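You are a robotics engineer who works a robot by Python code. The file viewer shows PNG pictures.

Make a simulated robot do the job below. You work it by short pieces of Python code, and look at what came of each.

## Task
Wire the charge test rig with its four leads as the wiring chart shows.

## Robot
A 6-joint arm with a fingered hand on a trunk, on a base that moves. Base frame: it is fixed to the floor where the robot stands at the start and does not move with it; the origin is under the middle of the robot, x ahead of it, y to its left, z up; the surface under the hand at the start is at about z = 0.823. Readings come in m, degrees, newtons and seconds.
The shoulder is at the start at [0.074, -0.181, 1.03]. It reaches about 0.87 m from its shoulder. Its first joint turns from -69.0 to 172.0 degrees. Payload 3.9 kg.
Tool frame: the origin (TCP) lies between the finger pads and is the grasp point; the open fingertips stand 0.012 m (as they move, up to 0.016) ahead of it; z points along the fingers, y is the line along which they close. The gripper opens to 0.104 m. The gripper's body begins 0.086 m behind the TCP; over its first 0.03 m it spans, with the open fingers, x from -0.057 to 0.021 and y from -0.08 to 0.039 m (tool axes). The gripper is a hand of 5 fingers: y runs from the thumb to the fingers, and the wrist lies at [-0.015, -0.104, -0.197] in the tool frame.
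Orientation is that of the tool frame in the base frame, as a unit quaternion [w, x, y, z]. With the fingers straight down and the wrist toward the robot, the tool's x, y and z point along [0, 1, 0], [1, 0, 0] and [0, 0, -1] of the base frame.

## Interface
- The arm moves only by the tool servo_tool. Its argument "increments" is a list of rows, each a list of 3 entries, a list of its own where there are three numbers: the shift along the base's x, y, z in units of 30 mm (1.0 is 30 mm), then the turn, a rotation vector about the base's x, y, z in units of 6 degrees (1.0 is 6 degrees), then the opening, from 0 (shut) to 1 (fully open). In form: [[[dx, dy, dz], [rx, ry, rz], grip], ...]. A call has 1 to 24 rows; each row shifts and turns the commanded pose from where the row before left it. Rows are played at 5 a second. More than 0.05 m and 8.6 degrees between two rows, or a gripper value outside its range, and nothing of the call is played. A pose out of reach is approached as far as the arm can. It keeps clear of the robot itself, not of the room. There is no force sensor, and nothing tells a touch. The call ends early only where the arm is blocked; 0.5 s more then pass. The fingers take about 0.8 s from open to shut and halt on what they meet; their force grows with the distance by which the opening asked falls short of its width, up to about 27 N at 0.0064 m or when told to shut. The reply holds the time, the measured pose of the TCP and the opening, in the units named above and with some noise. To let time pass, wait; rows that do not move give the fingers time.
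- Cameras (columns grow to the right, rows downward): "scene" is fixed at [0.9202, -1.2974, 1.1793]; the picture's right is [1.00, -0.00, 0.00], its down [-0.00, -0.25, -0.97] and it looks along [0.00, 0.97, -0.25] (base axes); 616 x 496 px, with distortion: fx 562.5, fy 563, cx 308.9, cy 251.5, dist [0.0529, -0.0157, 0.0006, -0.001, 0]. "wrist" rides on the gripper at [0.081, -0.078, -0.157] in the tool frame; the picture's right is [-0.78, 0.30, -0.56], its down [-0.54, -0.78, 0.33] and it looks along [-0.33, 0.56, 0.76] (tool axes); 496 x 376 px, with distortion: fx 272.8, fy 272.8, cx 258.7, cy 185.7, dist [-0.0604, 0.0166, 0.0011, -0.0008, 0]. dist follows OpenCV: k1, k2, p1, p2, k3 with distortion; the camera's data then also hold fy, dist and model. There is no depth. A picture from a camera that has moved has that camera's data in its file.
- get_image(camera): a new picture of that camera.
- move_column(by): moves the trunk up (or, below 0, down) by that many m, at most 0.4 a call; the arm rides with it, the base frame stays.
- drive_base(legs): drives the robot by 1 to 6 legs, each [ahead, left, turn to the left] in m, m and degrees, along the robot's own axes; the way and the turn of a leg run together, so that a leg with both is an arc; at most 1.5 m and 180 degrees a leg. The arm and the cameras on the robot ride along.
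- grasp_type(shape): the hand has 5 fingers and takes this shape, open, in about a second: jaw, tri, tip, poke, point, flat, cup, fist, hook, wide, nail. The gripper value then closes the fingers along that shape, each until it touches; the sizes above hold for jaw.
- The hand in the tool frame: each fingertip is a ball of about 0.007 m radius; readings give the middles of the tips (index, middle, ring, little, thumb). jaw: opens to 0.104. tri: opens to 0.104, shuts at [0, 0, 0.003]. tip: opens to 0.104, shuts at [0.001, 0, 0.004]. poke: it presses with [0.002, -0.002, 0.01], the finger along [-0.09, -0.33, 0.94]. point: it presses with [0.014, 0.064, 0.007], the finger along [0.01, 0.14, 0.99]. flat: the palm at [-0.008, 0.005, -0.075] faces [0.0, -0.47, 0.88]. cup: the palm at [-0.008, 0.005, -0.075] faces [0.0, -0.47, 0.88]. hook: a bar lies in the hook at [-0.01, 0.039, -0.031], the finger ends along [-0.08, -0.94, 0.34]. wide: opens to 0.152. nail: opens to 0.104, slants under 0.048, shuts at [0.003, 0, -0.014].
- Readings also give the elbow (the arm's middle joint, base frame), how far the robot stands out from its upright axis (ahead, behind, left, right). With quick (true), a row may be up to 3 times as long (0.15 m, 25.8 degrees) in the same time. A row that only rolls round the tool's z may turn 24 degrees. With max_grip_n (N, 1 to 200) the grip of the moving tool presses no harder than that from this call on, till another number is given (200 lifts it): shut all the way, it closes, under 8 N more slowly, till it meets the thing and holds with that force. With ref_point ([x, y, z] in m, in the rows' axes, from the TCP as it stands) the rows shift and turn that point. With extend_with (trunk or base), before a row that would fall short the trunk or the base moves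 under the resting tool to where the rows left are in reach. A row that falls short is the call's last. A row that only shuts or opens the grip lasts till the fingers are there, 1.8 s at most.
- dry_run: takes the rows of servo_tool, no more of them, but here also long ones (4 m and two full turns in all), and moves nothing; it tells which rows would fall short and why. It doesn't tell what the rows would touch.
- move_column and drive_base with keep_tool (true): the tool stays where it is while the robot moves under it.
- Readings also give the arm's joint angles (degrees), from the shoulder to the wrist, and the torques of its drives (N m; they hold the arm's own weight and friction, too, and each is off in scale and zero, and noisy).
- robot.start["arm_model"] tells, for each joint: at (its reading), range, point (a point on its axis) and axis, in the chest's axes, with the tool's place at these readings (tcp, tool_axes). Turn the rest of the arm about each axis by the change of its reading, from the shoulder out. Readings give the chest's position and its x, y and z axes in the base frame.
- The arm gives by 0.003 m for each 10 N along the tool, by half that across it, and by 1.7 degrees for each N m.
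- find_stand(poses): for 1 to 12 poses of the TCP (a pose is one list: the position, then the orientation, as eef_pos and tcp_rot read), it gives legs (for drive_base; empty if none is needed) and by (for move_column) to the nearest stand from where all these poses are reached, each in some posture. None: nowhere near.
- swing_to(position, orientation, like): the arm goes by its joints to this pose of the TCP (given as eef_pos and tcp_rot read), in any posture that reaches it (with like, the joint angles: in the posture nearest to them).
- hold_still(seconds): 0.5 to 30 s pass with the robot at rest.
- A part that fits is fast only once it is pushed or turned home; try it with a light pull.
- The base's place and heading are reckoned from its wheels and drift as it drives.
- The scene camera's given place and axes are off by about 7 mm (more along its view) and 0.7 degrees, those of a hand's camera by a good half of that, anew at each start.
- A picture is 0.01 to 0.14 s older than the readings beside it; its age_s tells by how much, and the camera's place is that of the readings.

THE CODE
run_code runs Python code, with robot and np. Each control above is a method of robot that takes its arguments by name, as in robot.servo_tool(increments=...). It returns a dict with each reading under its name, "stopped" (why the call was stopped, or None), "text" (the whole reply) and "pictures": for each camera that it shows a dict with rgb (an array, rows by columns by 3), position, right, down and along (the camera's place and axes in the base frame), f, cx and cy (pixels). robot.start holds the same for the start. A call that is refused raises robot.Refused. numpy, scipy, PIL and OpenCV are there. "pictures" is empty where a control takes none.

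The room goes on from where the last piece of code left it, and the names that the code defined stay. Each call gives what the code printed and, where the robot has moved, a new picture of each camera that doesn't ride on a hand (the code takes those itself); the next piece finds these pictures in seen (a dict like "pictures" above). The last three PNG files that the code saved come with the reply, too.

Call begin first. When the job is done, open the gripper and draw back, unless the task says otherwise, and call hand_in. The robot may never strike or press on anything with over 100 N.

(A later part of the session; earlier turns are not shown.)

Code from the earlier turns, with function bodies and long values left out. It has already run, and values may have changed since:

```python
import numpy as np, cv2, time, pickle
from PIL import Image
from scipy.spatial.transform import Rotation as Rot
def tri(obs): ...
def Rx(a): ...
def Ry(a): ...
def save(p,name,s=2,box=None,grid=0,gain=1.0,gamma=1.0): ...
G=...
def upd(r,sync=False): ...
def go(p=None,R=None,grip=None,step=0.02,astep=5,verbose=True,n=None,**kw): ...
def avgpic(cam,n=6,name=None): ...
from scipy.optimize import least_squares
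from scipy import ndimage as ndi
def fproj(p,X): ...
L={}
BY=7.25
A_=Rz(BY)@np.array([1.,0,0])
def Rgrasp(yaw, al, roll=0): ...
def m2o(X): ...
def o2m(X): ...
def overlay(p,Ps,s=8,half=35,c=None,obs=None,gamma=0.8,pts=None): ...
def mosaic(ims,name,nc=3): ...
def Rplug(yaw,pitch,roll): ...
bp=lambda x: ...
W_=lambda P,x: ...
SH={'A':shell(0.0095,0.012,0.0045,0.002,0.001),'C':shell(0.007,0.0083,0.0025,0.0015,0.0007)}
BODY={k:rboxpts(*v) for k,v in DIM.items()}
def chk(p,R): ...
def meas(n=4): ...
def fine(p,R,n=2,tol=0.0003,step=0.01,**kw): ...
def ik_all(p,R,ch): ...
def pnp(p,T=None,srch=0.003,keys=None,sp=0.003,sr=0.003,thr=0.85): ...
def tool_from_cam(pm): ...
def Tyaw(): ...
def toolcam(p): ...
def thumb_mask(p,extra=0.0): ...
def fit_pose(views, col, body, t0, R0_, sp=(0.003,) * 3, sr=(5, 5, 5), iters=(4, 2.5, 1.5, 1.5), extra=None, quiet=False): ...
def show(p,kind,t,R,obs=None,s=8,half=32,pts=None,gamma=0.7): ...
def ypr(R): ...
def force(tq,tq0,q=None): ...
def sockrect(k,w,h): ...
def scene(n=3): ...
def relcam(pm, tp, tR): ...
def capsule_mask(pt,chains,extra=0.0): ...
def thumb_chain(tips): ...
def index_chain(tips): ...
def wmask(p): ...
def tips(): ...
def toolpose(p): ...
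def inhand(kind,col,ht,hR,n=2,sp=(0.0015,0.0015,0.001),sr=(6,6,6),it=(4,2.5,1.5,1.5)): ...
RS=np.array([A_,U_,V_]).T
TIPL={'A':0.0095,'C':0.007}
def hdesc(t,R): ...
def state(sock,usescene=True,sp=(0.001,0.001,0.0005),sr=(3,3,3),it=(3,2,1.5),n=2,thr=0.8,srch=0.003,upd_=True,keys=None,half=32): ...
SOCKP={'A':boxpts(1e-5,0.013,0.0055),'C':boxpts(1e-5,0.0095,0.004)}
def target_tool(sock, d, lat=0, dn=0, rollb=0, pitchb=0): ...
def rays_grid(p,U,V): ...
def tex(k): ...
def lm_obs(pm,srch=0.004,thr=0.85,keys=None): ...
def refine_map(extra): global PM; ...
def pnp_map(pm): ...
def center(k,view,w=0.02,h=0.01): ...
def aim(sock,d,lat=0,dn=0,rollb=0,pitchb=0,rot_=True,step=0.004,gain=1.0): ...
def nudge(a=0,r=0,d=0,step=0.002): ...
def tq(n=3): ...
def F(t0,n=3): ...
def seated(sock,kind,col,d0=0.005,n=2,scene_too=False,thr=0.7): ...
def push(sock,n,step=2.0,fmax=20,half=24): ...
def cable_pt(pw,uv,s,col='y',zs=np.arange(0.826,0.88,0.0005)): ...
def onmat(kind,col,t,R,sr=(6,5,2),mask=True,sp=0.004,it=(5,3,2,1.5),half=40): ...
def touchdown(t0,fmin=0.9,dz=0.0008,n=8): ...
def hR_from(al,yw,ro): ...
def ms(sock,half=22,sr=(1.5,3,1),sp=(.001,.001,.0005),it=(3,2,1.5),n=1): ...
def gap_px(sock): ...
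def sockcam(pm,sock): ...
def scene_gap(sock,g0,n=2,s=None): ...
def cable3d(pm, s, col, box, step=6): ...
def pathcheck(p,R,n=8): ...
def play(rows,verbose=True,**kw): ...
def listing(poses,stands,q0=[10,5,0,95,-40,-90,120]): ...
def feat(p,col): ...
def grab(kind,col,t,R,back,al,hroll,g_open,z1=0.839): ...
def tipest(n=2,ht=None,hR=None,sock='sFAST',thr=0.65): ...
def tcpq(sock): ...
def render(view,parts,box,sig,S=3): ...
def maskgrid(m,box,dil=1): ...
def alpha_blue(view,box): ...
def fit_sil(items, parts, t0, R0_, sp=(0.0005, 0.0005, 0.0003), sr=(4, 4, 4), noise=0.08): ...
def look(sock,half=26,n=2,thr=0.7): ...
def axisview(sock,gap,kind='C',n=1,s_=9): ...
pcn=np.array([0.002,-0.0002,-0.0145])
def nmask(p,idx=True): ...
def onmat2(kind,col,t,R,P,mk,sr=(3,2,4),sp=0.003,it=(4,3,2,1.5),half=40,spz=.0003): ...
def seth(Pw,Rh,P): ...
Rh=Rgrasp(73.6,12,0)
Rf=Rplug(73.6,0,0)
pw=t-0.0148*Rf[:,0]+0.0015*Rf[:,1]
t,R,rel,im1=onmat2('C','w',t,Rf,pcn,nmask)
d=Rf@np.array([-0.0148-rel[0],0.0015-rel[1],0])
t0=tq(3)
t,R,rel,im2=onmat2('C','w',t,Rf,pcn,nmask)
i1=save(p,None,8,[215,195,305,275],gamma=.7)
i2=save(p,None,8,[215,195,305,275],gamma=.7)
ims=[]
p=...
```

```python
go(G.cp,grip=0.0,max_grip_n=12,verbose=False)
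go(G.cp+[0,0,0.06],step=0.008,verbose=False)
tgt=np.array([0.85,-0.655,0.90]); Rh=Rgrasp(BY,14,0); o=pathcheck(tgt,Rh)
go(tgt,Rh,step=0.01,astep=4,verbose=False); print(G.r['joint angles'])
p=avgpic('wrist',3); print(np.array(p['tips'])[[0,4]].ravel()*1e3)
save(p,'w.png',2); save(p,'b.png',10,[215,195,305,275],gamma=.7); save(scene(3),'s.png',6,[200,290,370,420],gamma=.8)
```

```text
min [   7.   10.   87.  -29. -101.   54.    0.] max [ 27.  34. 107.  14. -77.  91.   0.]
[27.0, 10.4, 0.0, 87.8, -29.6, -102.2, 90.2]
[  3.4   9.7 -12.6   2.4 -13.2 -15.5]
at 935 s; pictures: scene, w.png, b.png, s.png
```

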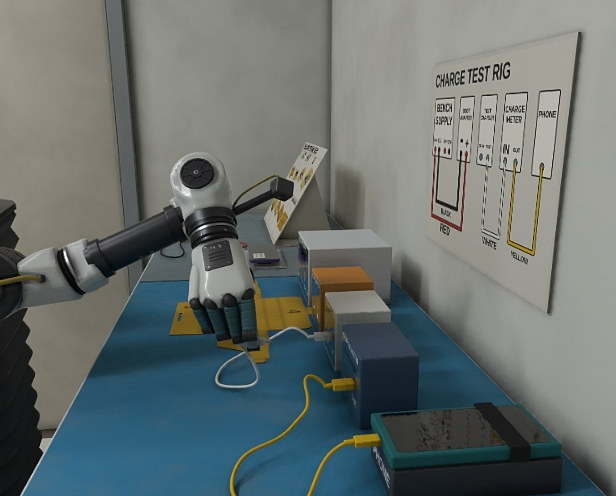

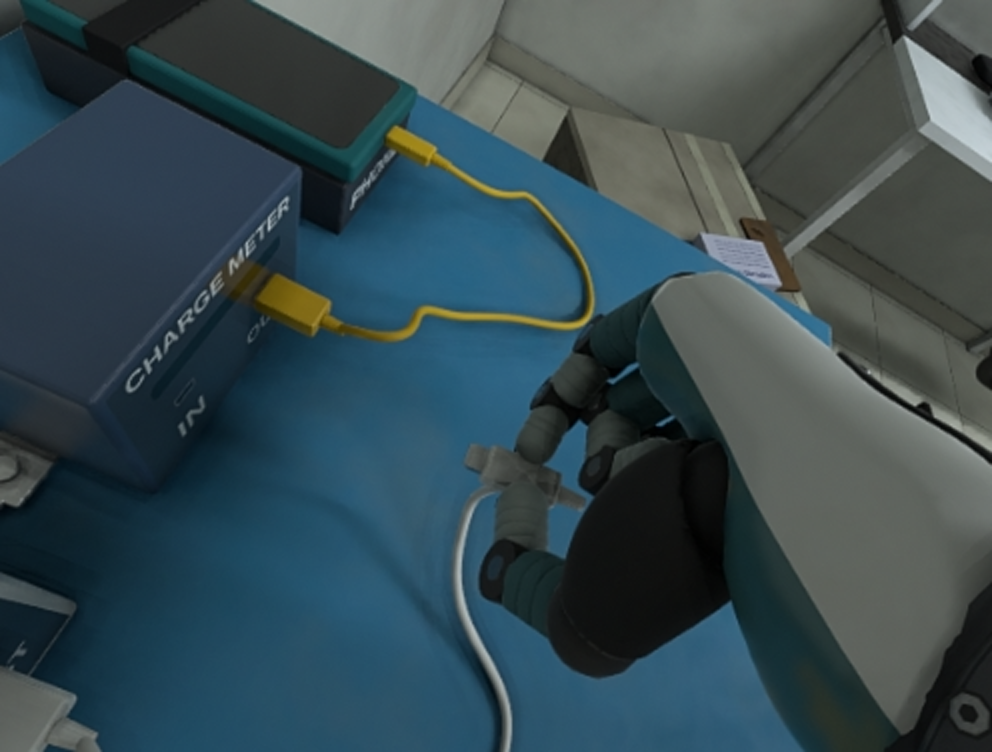

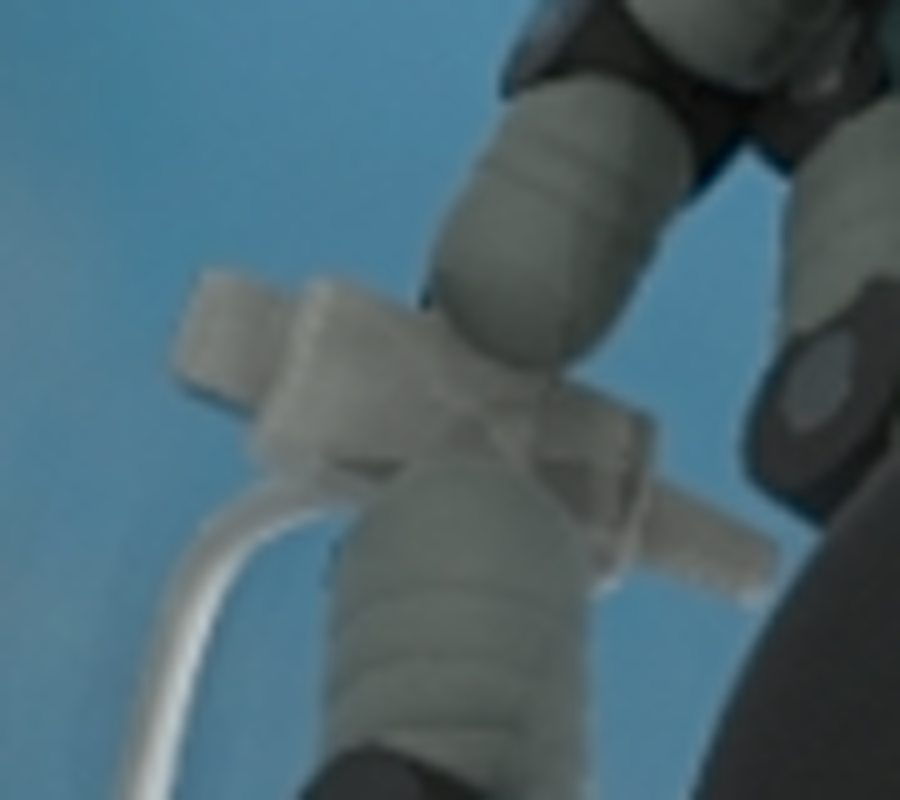

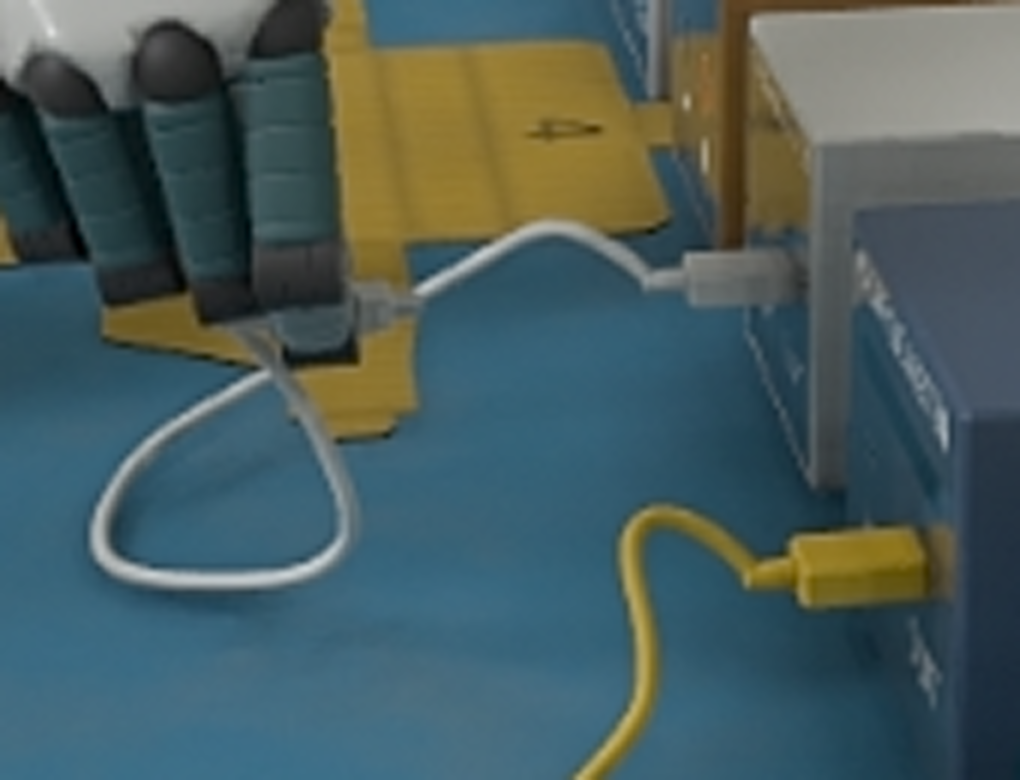

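```python
go([0.865,-0.645,0.868],step=0.008,verbose=False)
G.col='w'; G.kind='C'
G.hR=Rot.from_rotvec([0,0,-3],degrees=True).as_matrix()@G.hR
G.ht=pcn+G.hR@np.array([0.0152,0.0012,-0.002])
p=avgpic('wrist',4); pm,ob,dx=pnp(p,srch=0.005,thr=0.7,sp=0.0012,sr=0.002); tp,tR=tool_from_cam(pm); pt=toolcam(p); s=scene(4); st=relcam(s,tp,tR); print(len(ob))
t,R,o=fit_pose([(pt,nmask(p))],'w',BODY['C'],G.ht,G.hR,sp=(.002,.002,.0007),sr=(5,5,6),iters=(4,3,2,1.5),quiet=True); print(hdesc(t,R),np.round(Rot.from_matrix(RS.T@tR@R).as_rotvec(degrees=True),1))
BOOT=np.array([[-0.0355,0,0],[-.0355,.0003,.0003],[-.0355,-.0003,.0003]])
mosaic([overlay(v,[BODY['C']@R.T+t,SH['C']@R.T+t,BOOT@R.T+t],s_,h,c=fproj(v,(t-R[:,0]*0.012)[None])[0],gamma=0.7,obs=oo) for v,s_,h,oo in ((pt,10,36,o[0]),(st,15,24,None))],'m.png',2)
G.ht,G.hR=t,R
tt,Rt=target_tool('sIN',0.006); o=pathcheck(m2o(tt),G.T[0]@Rt); save(p,'w.png',2)
```

```text
5
in tool [15.03 -1.06 -8.53] alpha 5.3 yaw -0.2 roll -89.3 [-178.9    0.3   12.6]
min [  30.   19.    2.    2. -115.   60.    0.] max [ 67.  36.  83. 158. -92. 104. 221.]
at 936 s; pictures: scene, m.png, w.png
```

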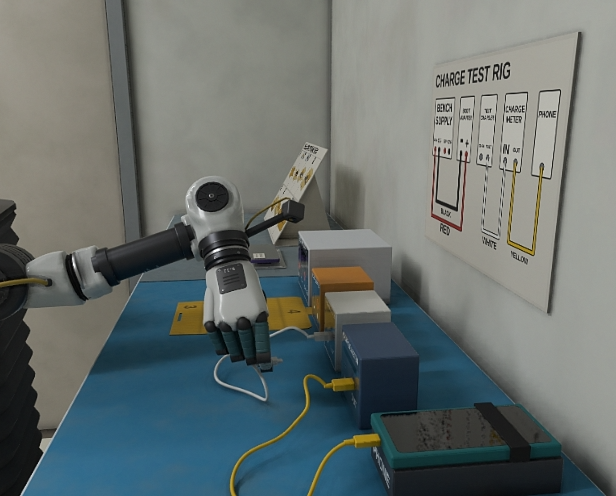

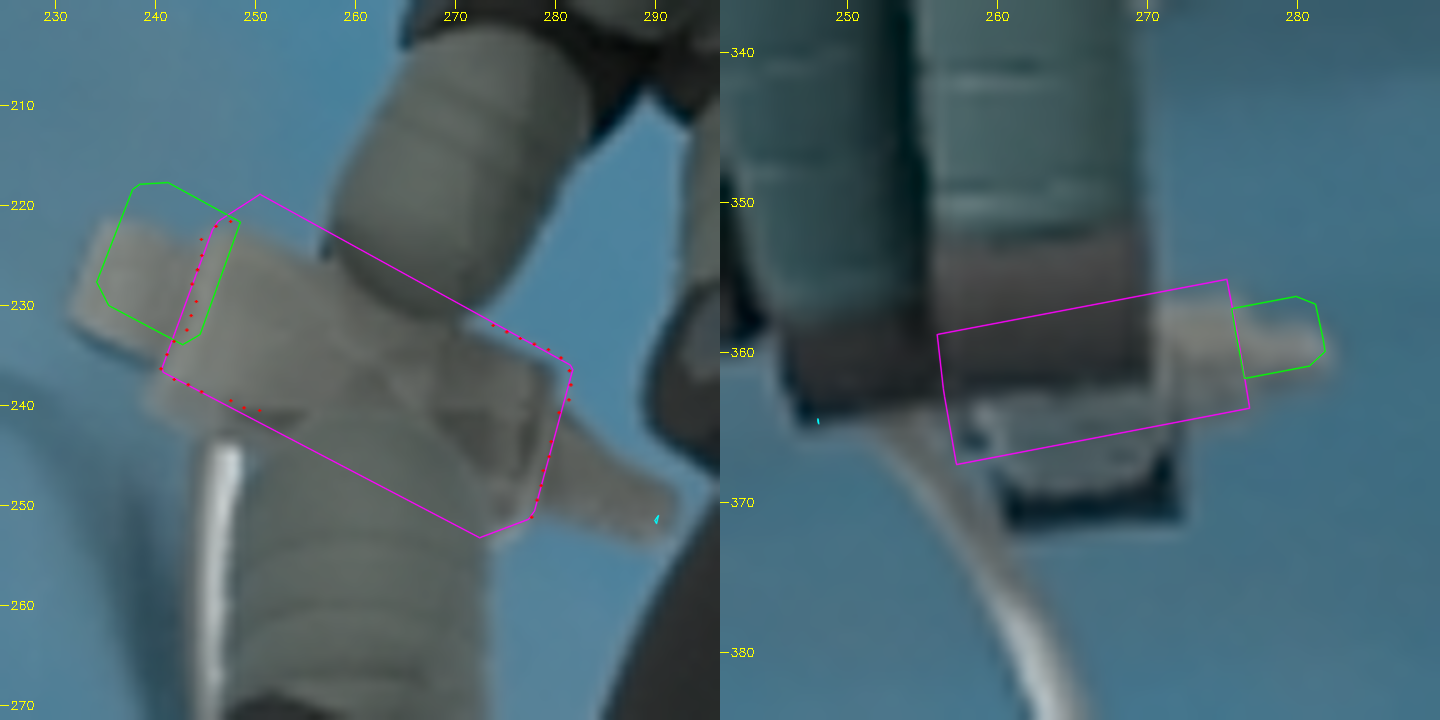

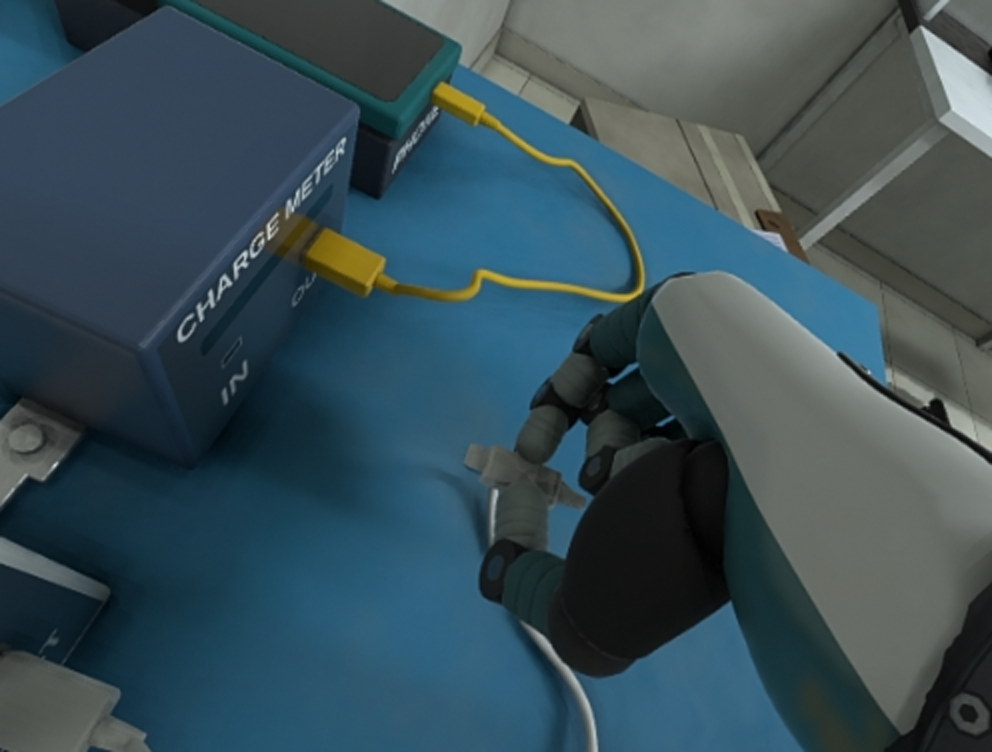

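```python
def ring(x,r,n=12): return np.array([[x,r*np.cos(a),r*np.sin(a)] for a in np.linspace(0,2*np.pi,n,endpoint=False)])
BOOTC=np.r_[ring(-0.0245,0.0026),ring(-0.0352,0.0021)]
def fit_sil2(items,parts,t0,R0_,sp=(.001,.001,.001),sr=(5,5,5),noise=0.08,dfun=None):
    dfun=dfun or alpha_blue; its=[]
    for v,b,k,o in items:
        d=dfun(v,b); a=render(v,[P@R0_.T+t0 for P in parts],b,0.8); dist=ndi.distance_transform_edt(a<0.5)
        w=k&(dist>3)&(dist<9); w&=d>0.5*np.median(d[w]); 
        bg=ndi.gaussian_filter(d*w,4)/np.maximum(ndi.gaussian_filter(w*1.,4),1e-9); bg=np.where(ndi.gaussian_filter(w*1.,4)>1e-4,bg,np.median(d[w]))
        its.append((v,b,k&(dist<5),o,d/bg))
    pose=lambda x:(t0+x[:3]*1e-3,R0_@Rot.from_rotvec(x[3:6],degrees=True).as_matrix())
    def f(x,ret=False):
        t,R=pose(x); r=[]; ou=[]
        for i,(v,b,k,o,D) in enumerate(its):
            y=x[6+4*i:10+4*i]; vv=dict(v); vv['cx']=v['cx']+y[0]; vv['cy']=v['cy']+y[1]
            a=render(vv,[P@R.T+t for P in parts],b,1.1+0.2*y[2]); e=(D-((1-a)+a*0.05*y[3]))*k
            r+=[e[k]/noise/2,y[:2]/o,y[2:]/2]; ou.append((D*k,(1-a)*k,e))
        if ret: return ou
        return np.concatenate(r+[x[:3]*1e-3/np.array(sp),x[3:6]/np.array(sr)])
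    n=6+4*len(items); jac=lambda x:np.array([(f(x+h)-f(x-h))/0.1 for h in np.eye(n)*0.05]).T
    s=least_squares(f,np.zeros(n),jac=jac,loss='soft_l1',max_nfev=15); C=np.linalg.pinv(s.jac.T@s.jac)
    print('dx',np.round(s.x,2),'sd',np.round(np.sqrt(np.diag(C))[:6],2))
    ims=[cv2.resize(np.clip(np.hstack([a*200,b*200,128+e*300]),0,255).astype(np.uint8),None,fx=6,fy=6,interpolation=cv2.INTER_NEAREST) for a,b,e in f(s.x,True)]
    return pose(s.x)+([np.dstack([i]*3) for i in ims],)
def polykeep(box,polys):
    u0,v0,u1,v1=box; m=np.zeros((v1-v0,u1-u0),np.uint8)
    for P in polys: cv2.fillPoly(m,[np.round(np.array(P)-[u0,v0]).astype(np.int32)],1)
    return m>0
def hd2(t,R): return 'in tool %s alpha %.1f yaw %.1f roll %.1f'%(np.round(t*1e3,2),np.degrees(np.arctan2(R[2,0],R[0,0])),np.degrees(np.arcsin(R[1,0])),np.degrees(np.arcsin(R[1,2])))
# start from the tip and the boot's end as seen in both pictures
def ray(v,uv):
    d=rays_grid(v,np.array([[uv[0]]],float),np.array([[uv[1]]],float))[0,0]; return d/np.linalg.norm(d)
tipP=tri([(pt,(233.3,226.3)),(st,(282.2,360.4))]); print(tipP)
tipP=tipP[0] if isinstance(tipP,tuple) else tipP
d=ray(pt,(291.3,251.5)); ss=np.linspace(0.15,0.2,500); Pb=pt['position']+ss[:,None]*d; ln=np.linalg.norm(Pb-tipP,axis=1); print(ln.min())
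for al in (8,12,16,20):
    k=np.argmin(abs(np.degrees(np.arctan2(tipP[2]-Pb[:,2],tipP[0]-Pb[:,0]))-al)); print(al,ln[k],(tipP-Pb[k])/ln[k])
```

```text
Traceback (most recent call last):
  File "code154", line 32, in <module>
    tipP=tri([(pt,(233.3,226.3)),(st,(282.2,360.4))]); print(tipP)
ValueError: too many values to unpack (expected 2)
at 936 s; pictures: none, as the robot has not moved
```

```python
def tri2(obs):
    A=np.zeros((3,3)); b=np.zeros(3)
    for v,uv in obs:
        d=ray(v,uv); M=np.eye(3)-np.outer(d,d); A+=M; b+=M@v['position']
    X=np.linalg.solve(A,b); return X,[np.round(fproj(v,X[None])[0]-uv,2) for v,uv in obs]
tipP,res=tri2([(pt,(233.3,226.3)),(st,(282.2,360.4))]); print(tipP,res)
d=ray(pt,(291.3,251.5)); ss=np.linspace(0.15,0.2,500); Pb=pt['position']+ss[:,None]*d; ln=np.linalg.norm(Pb-tipP,axis=1)
for al in (4,8,12,16,20):
    k=np.argmin(abs(np.degrees(np.arctan2(tipP[2]-Pb[:,2],tipP[0]-Pb[:,0]))-al)); print(al,ln[k],(tipP-Pb[k])/ln[k])
    if al==12: ax=(tipP-Pb[k])/ln[k]
yy=np.array([0,1.,0]); yy-=ax*(yy@ax); yy/=np.linalg.norm(yy); R_0=np.c_[ax,yy,np.cross(ax,yy)]; t_0=tipP-ax*0.007
bw=(222,210,302,264); kw=polykeep(bw,[[(222,210),(254,210),(254,222),(255,232),(246,238),(243,243),(243,250),(222,250)],[(276,232),(278,226),(285,226),(286,242),(294,248),(294,254),(289,262),(276,262)]])
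bs=(266,348,292,372); ks=polykeep(bs,[[(272,348),(292,348),(292,372),(275,372),(274,364),(272,362)]])
t,R,ims=fit_sil2([(pt,bw,kw,0.01),(st,bs,ks,0.6)],[BODY['C'],SH['C'],BOOTC],t_0,R_0); print(hd2(t,R),np.round(Rot.from_matrix(RS.T@tR@R).as_rotvec(degrees=True),1))
Image.fromarray(ims[0]).save('a.png'); Image.fromarray(ims[1]).save('b.png')
mosaic([overlay(v,[BODY['C']@R.T+t,SH['C']@R.T+t,BOOTC@R.T+t],s_,h,c=fproj(v,(t-R[:,0]*0.012)[None])[0],gamma=0.7) for v,s_,h in ((pt,10,36),(st,15,24))],'m.png',2)
```

```text
[ 0.0219 -0.0026 -0.0043] [array([-0.33, -0.19]), array([-0.19, -0.01])]
4 0.046592201779027884 [ 0.9932 -0.0932  0.0696]
8 0.0447029142783298 [ 0.9884 -0.0633  0.1381]
12 0.043161857113108104 [ 0.9777 -0.0324  0.2076]
16 0.04195427924092116 [ 0.9611 -0.001   0.2763]
20 0.04105825868153018 [0.9389 0.0301 0.3428]
dx [ 0.18 -0.44 -1.13 11.52 -4.07  2.27 -0.   -0.    1.37 -0.38 -0.26  0.47  0.93  1.62] sd [0.23 0.26 0.52 2.09 1.   0.61]
in tool [15.24 -2.78 -6.91] alpha 16.3 yaw -0.0 roll -11.5 [11.4 -2.9  0.4]
at 936 s; pictures: a.png, b.png, m.png
```

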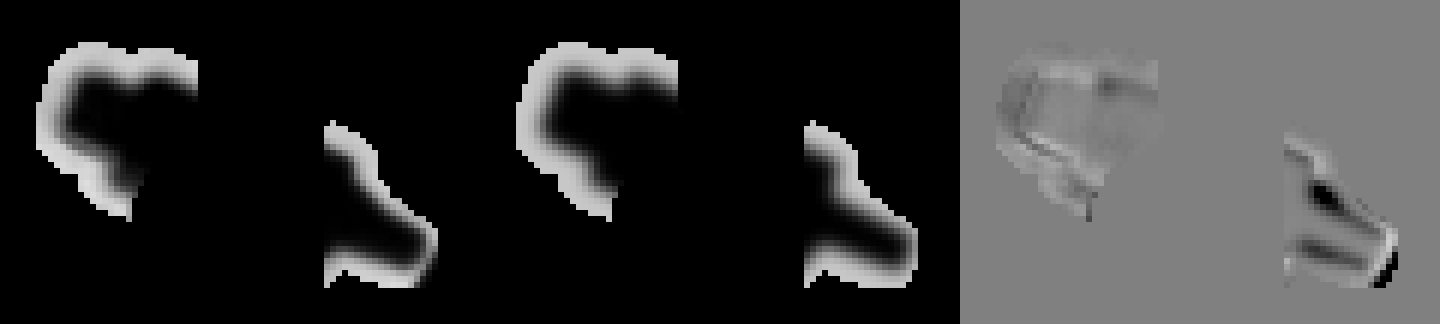

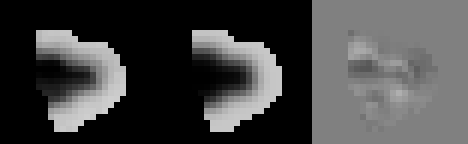

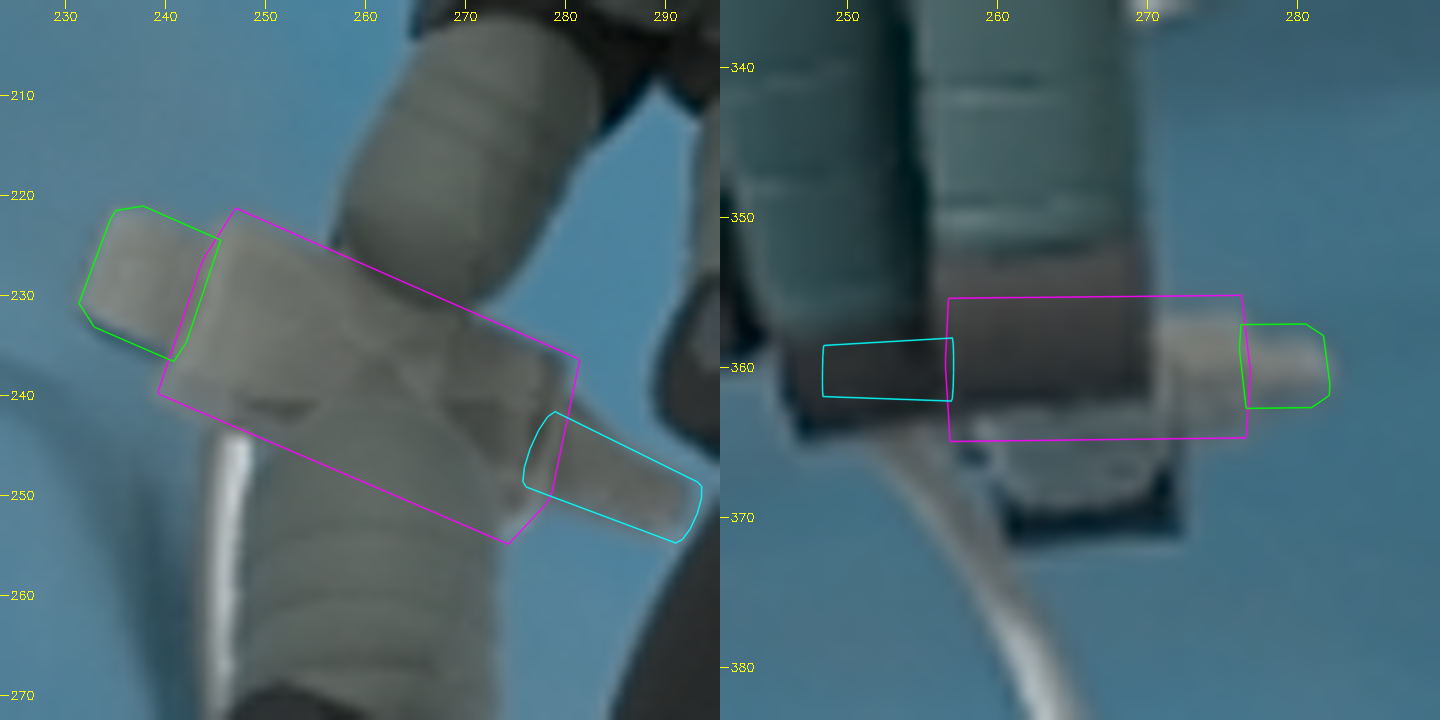

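```python
G.ht,G.hR=t,R@Rx(-8); print(hd2(G.ht,G.hR))
tt,Rt=target_tool('sIN',0.006); o=pathcheck(m2o(tt),G.T[0]@Rt)
VV=[(pt,st)]; home=(G.cp.copy(),G.cR.copy()); pw=G.cp+G.cR@pcn
ims=[]
for ro,dz in ((-25,0.005),(-48,0.012)):
    Rh=Rgrasp(BY,14,ro); tgt=pw+[0,-0.012,dz]-Rh@pcn; o=pathcheck(tgt,Rh)
    if o[:,-1].max()>0.5 or o[:,1].min()<-5: print('skip'); continue
    go(tgt,Rh,astep=4,verbose=False)
    p=avgpic('wrist',3); pm,ob,dx=pnp(p,srch=0.005,thr=0.7,sp=0.0012,sr=0.002); tp,tR=tool_from_cam(pm); s=scene(4); VV.append((toolcam(p),relcam(s,tp,tR))); print(len(ob))
    v=VV[-1][1]; ims.append(overlay(v,[BODY['C']@G.hR.T+G.ht,SH['C']@G.hR.T+G.ht,BOOTC@G.hR.T+G.ht],15,24,c=fproj(v,(G.ht-G.hR[:,0]*0.012)[None])[0],gamma=0.7))
if ims: mosaic(ims,'m.png',2)
```

```text
in tool [15.24 -2.78 -6.91] alpha 16.3 yaw -0.0 roll -3.5
min [ 30.   7.  50. -36. -94.  95.   0.] max [ 43.   8.  76. -31. -80. 102.   0.]
min [ 26.   4.  69. -60. -95.  94.   0.] max [ 28.   7.  78. -35. -87.  99.   0.]
6
min [ 26.   2.  54. -84. -86. 100.   0.] max [ 27.   3.  67. -63. -85. 110.   0.]
6
at 939 s; pictures: scene, m.png
```

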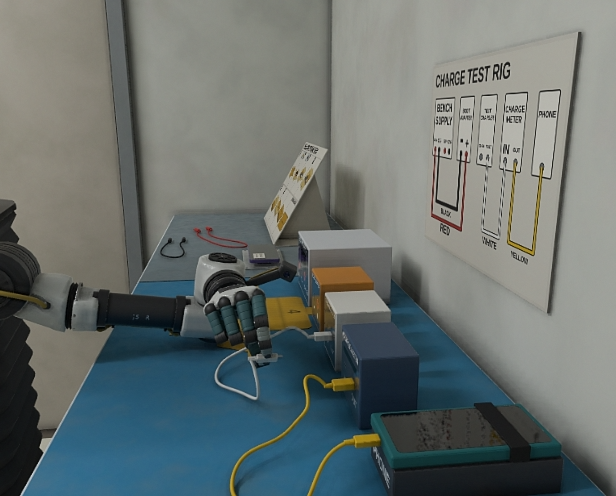

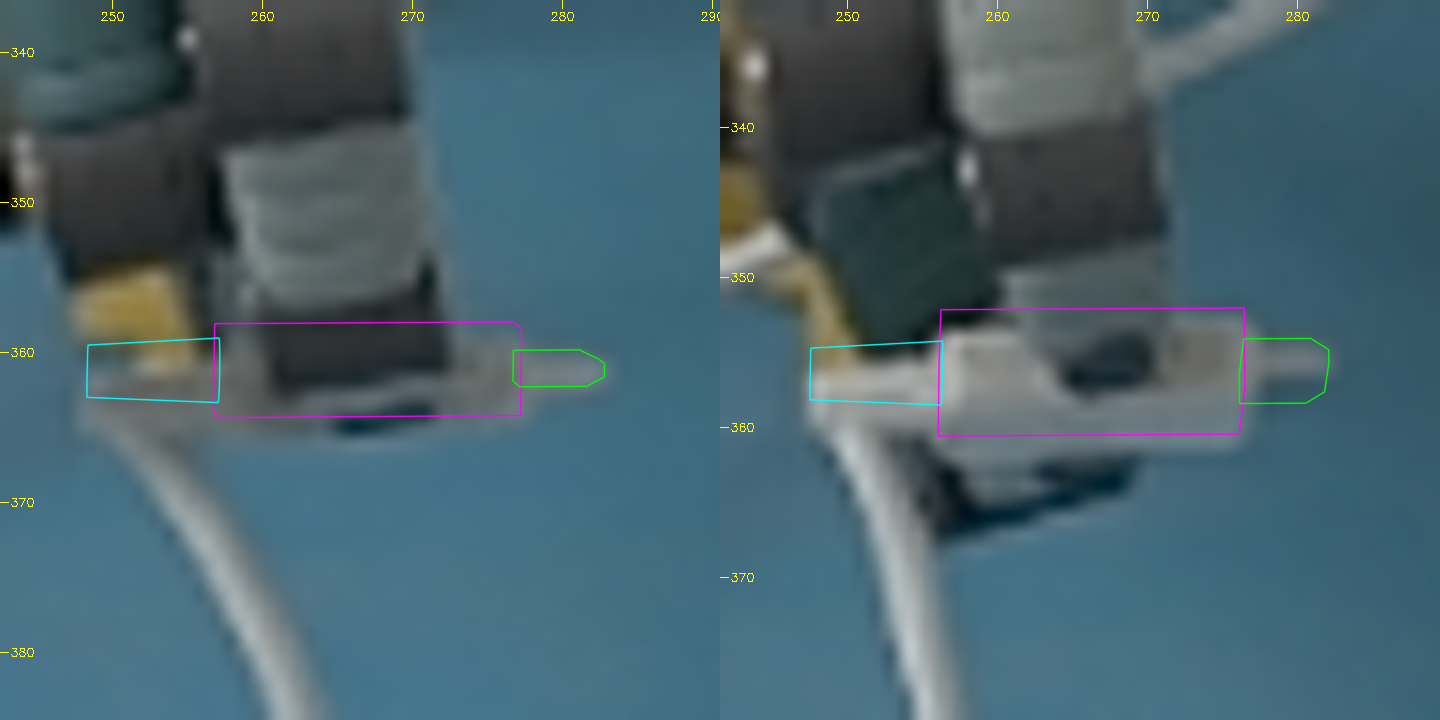

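```python
go(home[0],home[1],astep=4,verbose=False)
BOOTC=np.r_[ring(-0.0245,0.0030),ring(-0.0345,0.0021)]
def grow(P,e):
    c=P.mean(0); return P+np.sign(np.round(P-c,5))*e
b1=(244,348,292,374); k1=polykeep(b1,[[(275,350),(292,350),(292,374),(262,374),(262,367),(272,367),(275,364)]])
b2=(244,342,292,370); k2=polykeep(b2,[[(273,346),(292,346),(292,370),(272,370),(273,360)]])
R_0=G.hR@Ry(2.6); t_0=G.ht+np.array([0,0,0.0004])
for e in (0,0.0002):
    t,R,ims=fit_sil2([(VV[0][0],bw,kw,0.01),(VV[0][1],bs,ks,0.5),(VV[1][1],b1,k1,0.5),(VV[2][1],b2,k2,0.5)],[grow(BODY['C'],e),grow(SH['C'],e),BOOTC],t_0,R_0,sr=(8,0.7,4)); print(e,hd2(t,R))
mosaic([overlay(v,[BODY['C']@R.T+t,SH['C']@R.T+t,BOOTC@R.T+t],s_,h,c=fproj(v,(t-R[:,0]*0.012)[None])[0],gamma=0.7) for v,s_,h in ((VV[0][0],8,36),(VV[0][1],12,24),(VV[1][1],12,24),(VV[2][1],12,24))],'m.png',2)
save(VV[2][1],'a.png',24,[256,346,288,368],gamma=.7)
```

```text
dx [ 0.1  -0.12 -0.63  9.03 -3.04  0.49 -0.   -0.    0.82 -0.23 -0.26  0.66  1.07  1.65 -0.57  0.53  1.27  2.26 -1.61 -0.08  1.23 -0.31] sd [0.18 0.19 0.38 1.57 0.74 0.5 ]
0 in tool [15.34 -2.9  -7.14] alpha 16.7 yaw 0.2 roll -12.5
dx [-0.2   0.13 -0.19 20.22 -3.32  1.15 -0.   -0.    0.86 -0.22 -0.7   0.28  1.31  2.52 -1.14 -0.03  0.61  5.43 -0.72 -0.43  1.28 -1.49] sd [0.15 0.16 0.32 1.2  0.66 0.54]
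0.0002 in tool [15.04 -2.65 -6.7 ] alpha 17.1 yaw 0.5 roll -23.7
at 942 s; pictures: scene, m.png, a.png
```

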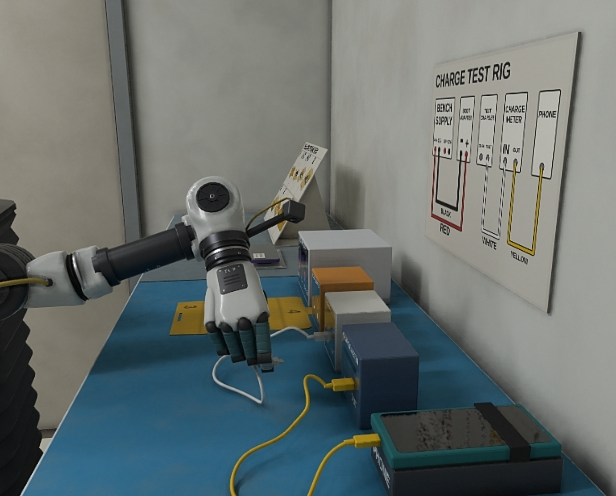

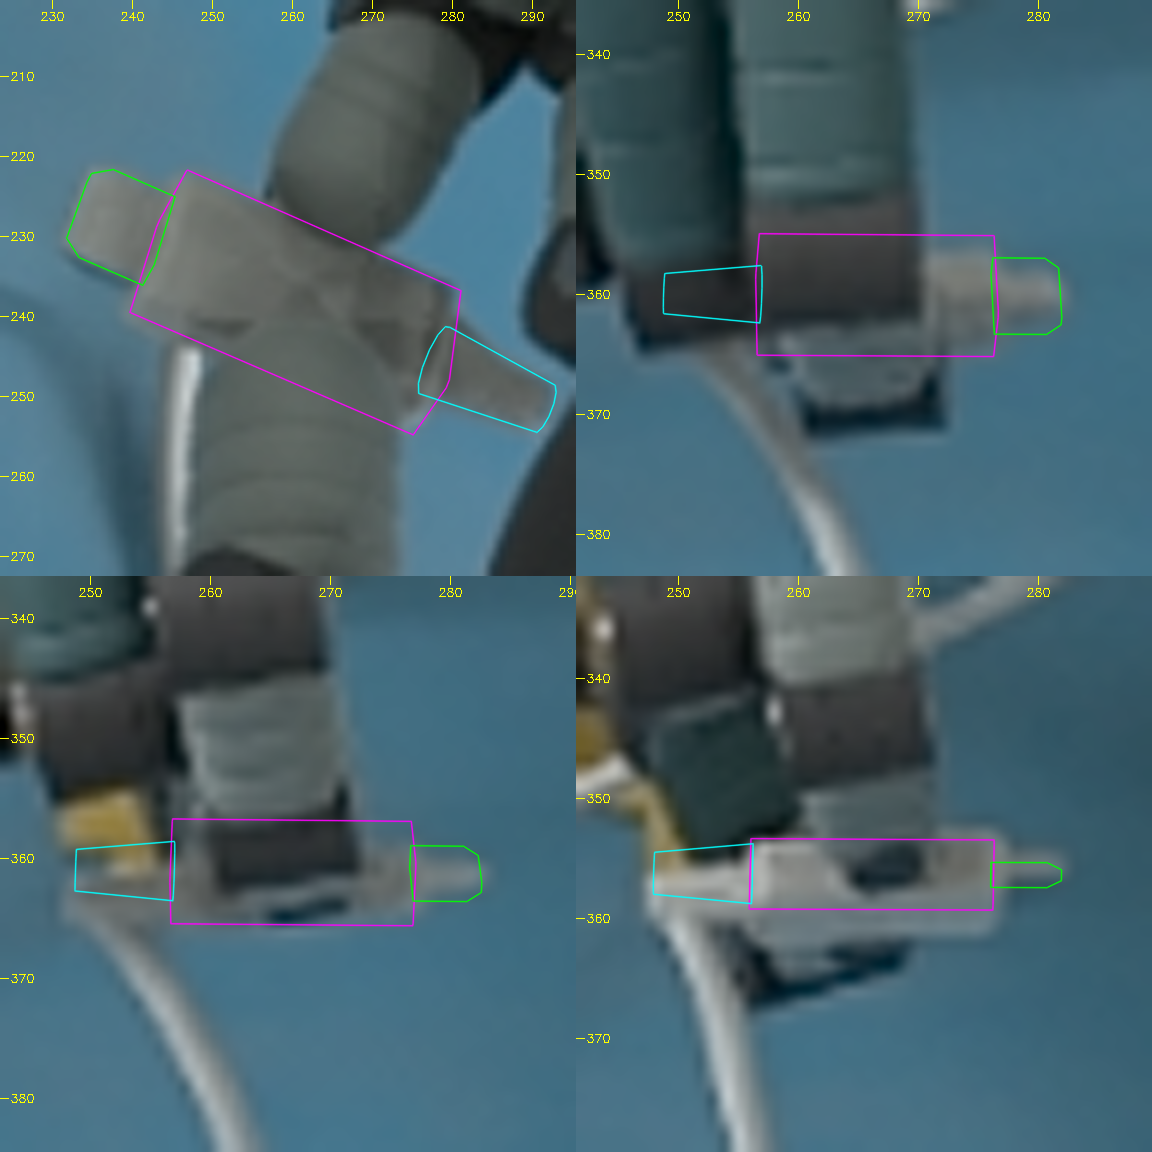

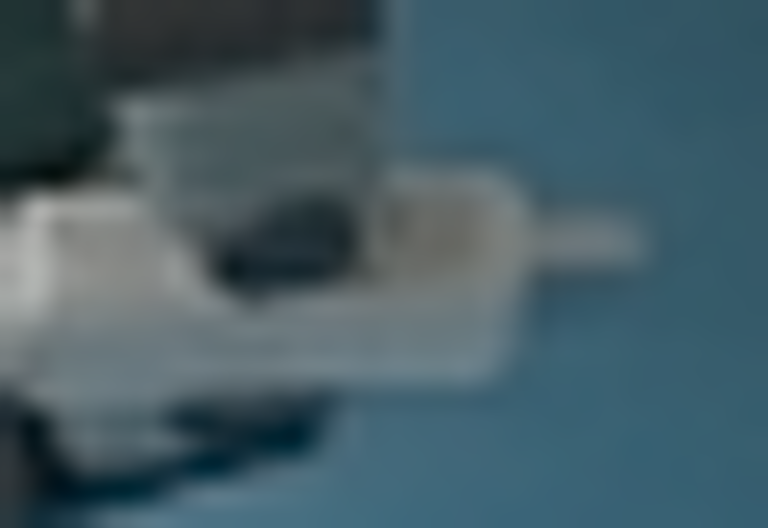

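```python
al=np.radians(13.4); ax=np.array([np.cos(al),-0.022,np.sin(al)]); ax/=np.linalg.norm(ax); yy=np.array([0,1.,0]); yy-=ax*(yy@ax); yy/=np.linalg.norm(yy)
G.hR=np.c_[ax,yy,np.cross(ax,yy)]@Rx(1); G.ht=np.array([21.9,-2.7,-4.75])*1e-3-ax*0.007; HN=(G.ht.copy(),G.hR.copy()); print(hd2(G.ht,G.hR))
t,R=HN
mosaic([overlay(v,[BODY['C']@R.T+t,SH['C']@R.T+t,BOOTC@R.T+t],s_,h,c=fproj(v,(t-R[:,0]*0.012)[None])[0],gamma=0.7) for v,s_,h in ((VV[0][0],8,36),(VV[0][1],12,24),(VV[1][1],12,24),(VV[2][1],12,24))],'a.png',2)
def look2(sock,n=2,thr=0.7,kind=None,parts=None,hw=40,hs=22,keys=None,srch=0.004):
    p=avgpic('wrist',n); pm,ob,dx=pnp(p,srch=srch,thr=thr,sp=0.0012,sr=0.002,keys=keys); tp,tR=tool_from_cam(pm); pt=toolcam(p); s=scene(n); st=relcam(s,tp,tR)
    kind=G.kind; t,R=G.ht,G.hR; tl=t+R[:,0]*TIPL[kind]; tip=tR@tl+tp; e=RS.T@(tip-L[sock]['X']); ang=Rot.from_matrix(RS.T@tR@R).as_rotvec(degrees=True)
    ec=RS.T@(o2m(G.cp+G.cR@tl)-L[sock]['X'])
    G.st=dict(p=p,pm=pm,tp=tp,tR=tR,e=e,ang=ang,s=s,st=st,pt=pt,tip=tip,ob=ob)
    print('tip',np.round(e*1e3,2),'cmd',np.round(ec*1e3,2),'ang',np.round(ang,1),[o[0] for o in ob],np.round(np.array(p['tips'])[[0,4]].ravel()*1e3,1))
    sr_=(SOCKP[kind]@RS.T+L[sock]['X']-tp)@tR
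    return [overlay(v,[BODY[kind]@R.T+t,SH[kind]@R.T+t,sr_],s_,h,c=fproj(v,(t-R[:,0]*0.002)[None])[0],gamma=0.7) for v,s_,h in ((pt,480//(2*hw),hw),(st,480//(2*hs),hs))]
ims=look2('sIN')
aim('sIN',-0.06,0,0,step=0.005); ims=look2('sIN')
aim('sIN',-0.04,0,0,step=0.005); ims+=look2('sIN')
mosaic(ims,'m.png',2); save(G.st['p'],'w.png',2)
```

```text
in tool [15.09 -2.55 -6.37] alpha 13.4 yaw -1.3 roll -1.0
tip [-79.97  -1.76 -10.17] cmd [-79.54  -5.16  -9.44] ang [ 1.   0.  -1.2] ['sIN', 'tIN', 'tCHA', 'tMET', 'tPH'] [  3.4   9.7 -12.6   2.  -12.1 -15.5]
tip [-59.7    0.75  -1.09] cmd [-59.57  -3.4    0.73] ang [ 0.1 -0.  -0.2] ['tIN', 'tCHA', 'tMET', 'tPH'] [  3.4   9.7 -12.6   4.3 -12.3 -15.2]
tip [-40.04  -0.4    1.93] cmd [-39.87  -4.16   1.81] ang [-0.3 -0.   0.3] ['tCHA', 'tMET'] [  3.4   9.7 -12.6   4.3 -12.3 -15.2]
Traceback (most recent call last):
  File "code158", line 16, in <module>
    mosaic(ims,'m.png',2); save(G.st['p'],'w.png',2)
    ~~~~~~^^^^^^^^^^^^^^^
ValueError: all the input array dimensions except for the concatenation axis must match exactly, but along dimension 0, the array at index 0 has size 480 and the array at index 1 has size 440
at 945 s; pictures: scene, a.png
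```

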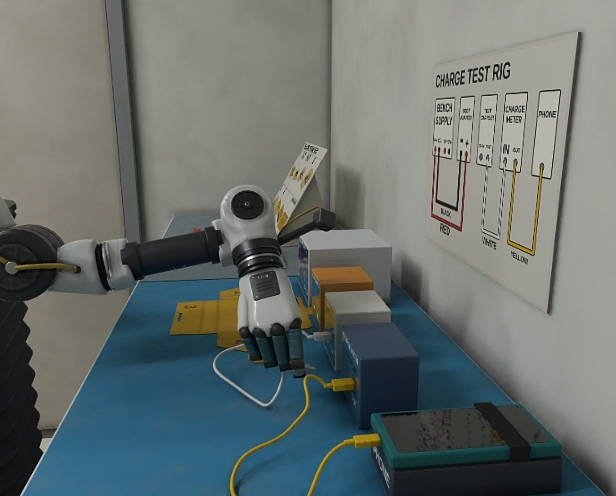

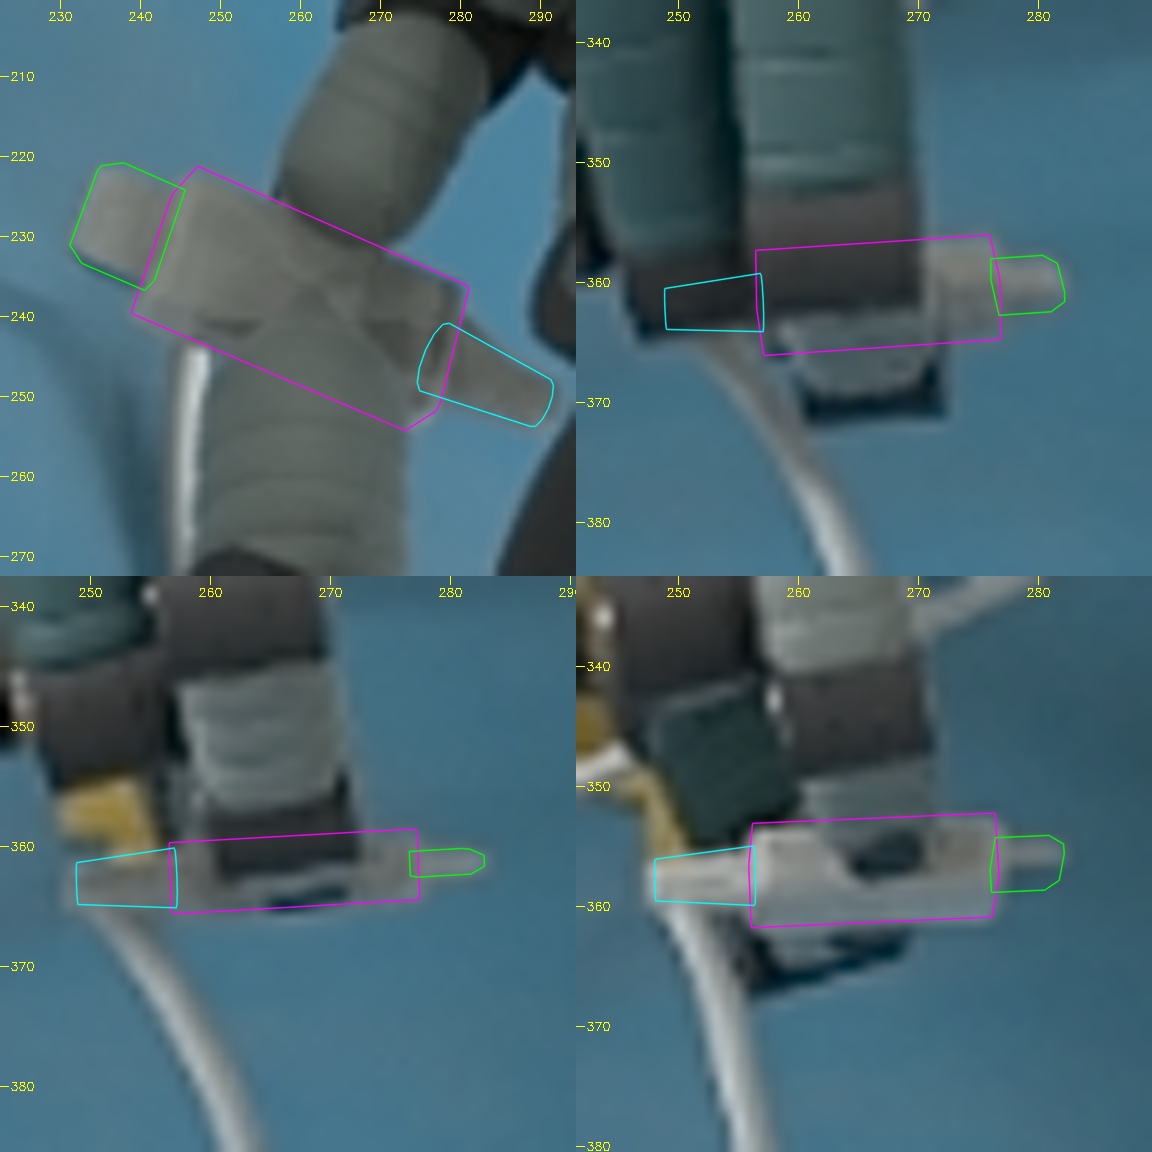

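```python
def mosaic2(ims,name,nc=2):
    H=max(i.shape[0] for i in ims); W=max(i.shape[1] for i in ims)
    mosaic([np.pad(i,((0,H-i.shape[0]),(0,W-i.shape[1]),(0,0))) for i in ims],name,nc)
save(G.st['p'],'w.png',2)
nudge(-40,0,-2,step=0.006)
ims=look2('sIN',n=4); pm=G.st['pm']; s=G.st['s']; YP={}; ims=[]
for k,kind in (('sOUT','A'),('sPH','C')):
    t,R,o=fit_pose([(pm,None),(s,None)],'y',BODY[kind],L[k]['X']-0.0006*A_,RS,sp=(.0006,.0004,.0004),sr=(2,2,2),iters=(3,2,1.5),quiet=True)
    print(k,np.round(RS.T@(t-L[k]['X'])*1e3,2),np.round(Rot.from_matrix(RS.T@R).as_rotvec(degrees=True),1)); YP[k]=(kind,t,R)
    ims+=[overlay(v,[BODY[kind]@R.T+t],8,30,c=fproj(v,(t-0.012*R[:,0])[None])[0],obs=oo,gamma=.7) for v,oo in ((pm,o[0]),(s,o[1]))]
mosaic2(ims,'m.png',2)
```

```text
tip [-81.01  -0.76  -1.89] cmd [-79.87  -4.16  -0.19] ang [-0.2 -0.1  0.3] ['sIN', 'tIN', 'tCHA', 'tMET', 'tPH'] [  3.1   9.7 -11.5   2.4 -12.8 -15.2]
sOUT [-0.55 -0.41 -0.38] [1.2 0.7 0.1]
sPH [-0.38 -0.36 -0.67] [ 4.5  0.  -0.5]
at 947 s; pictures: scene, w.png, m.png
```

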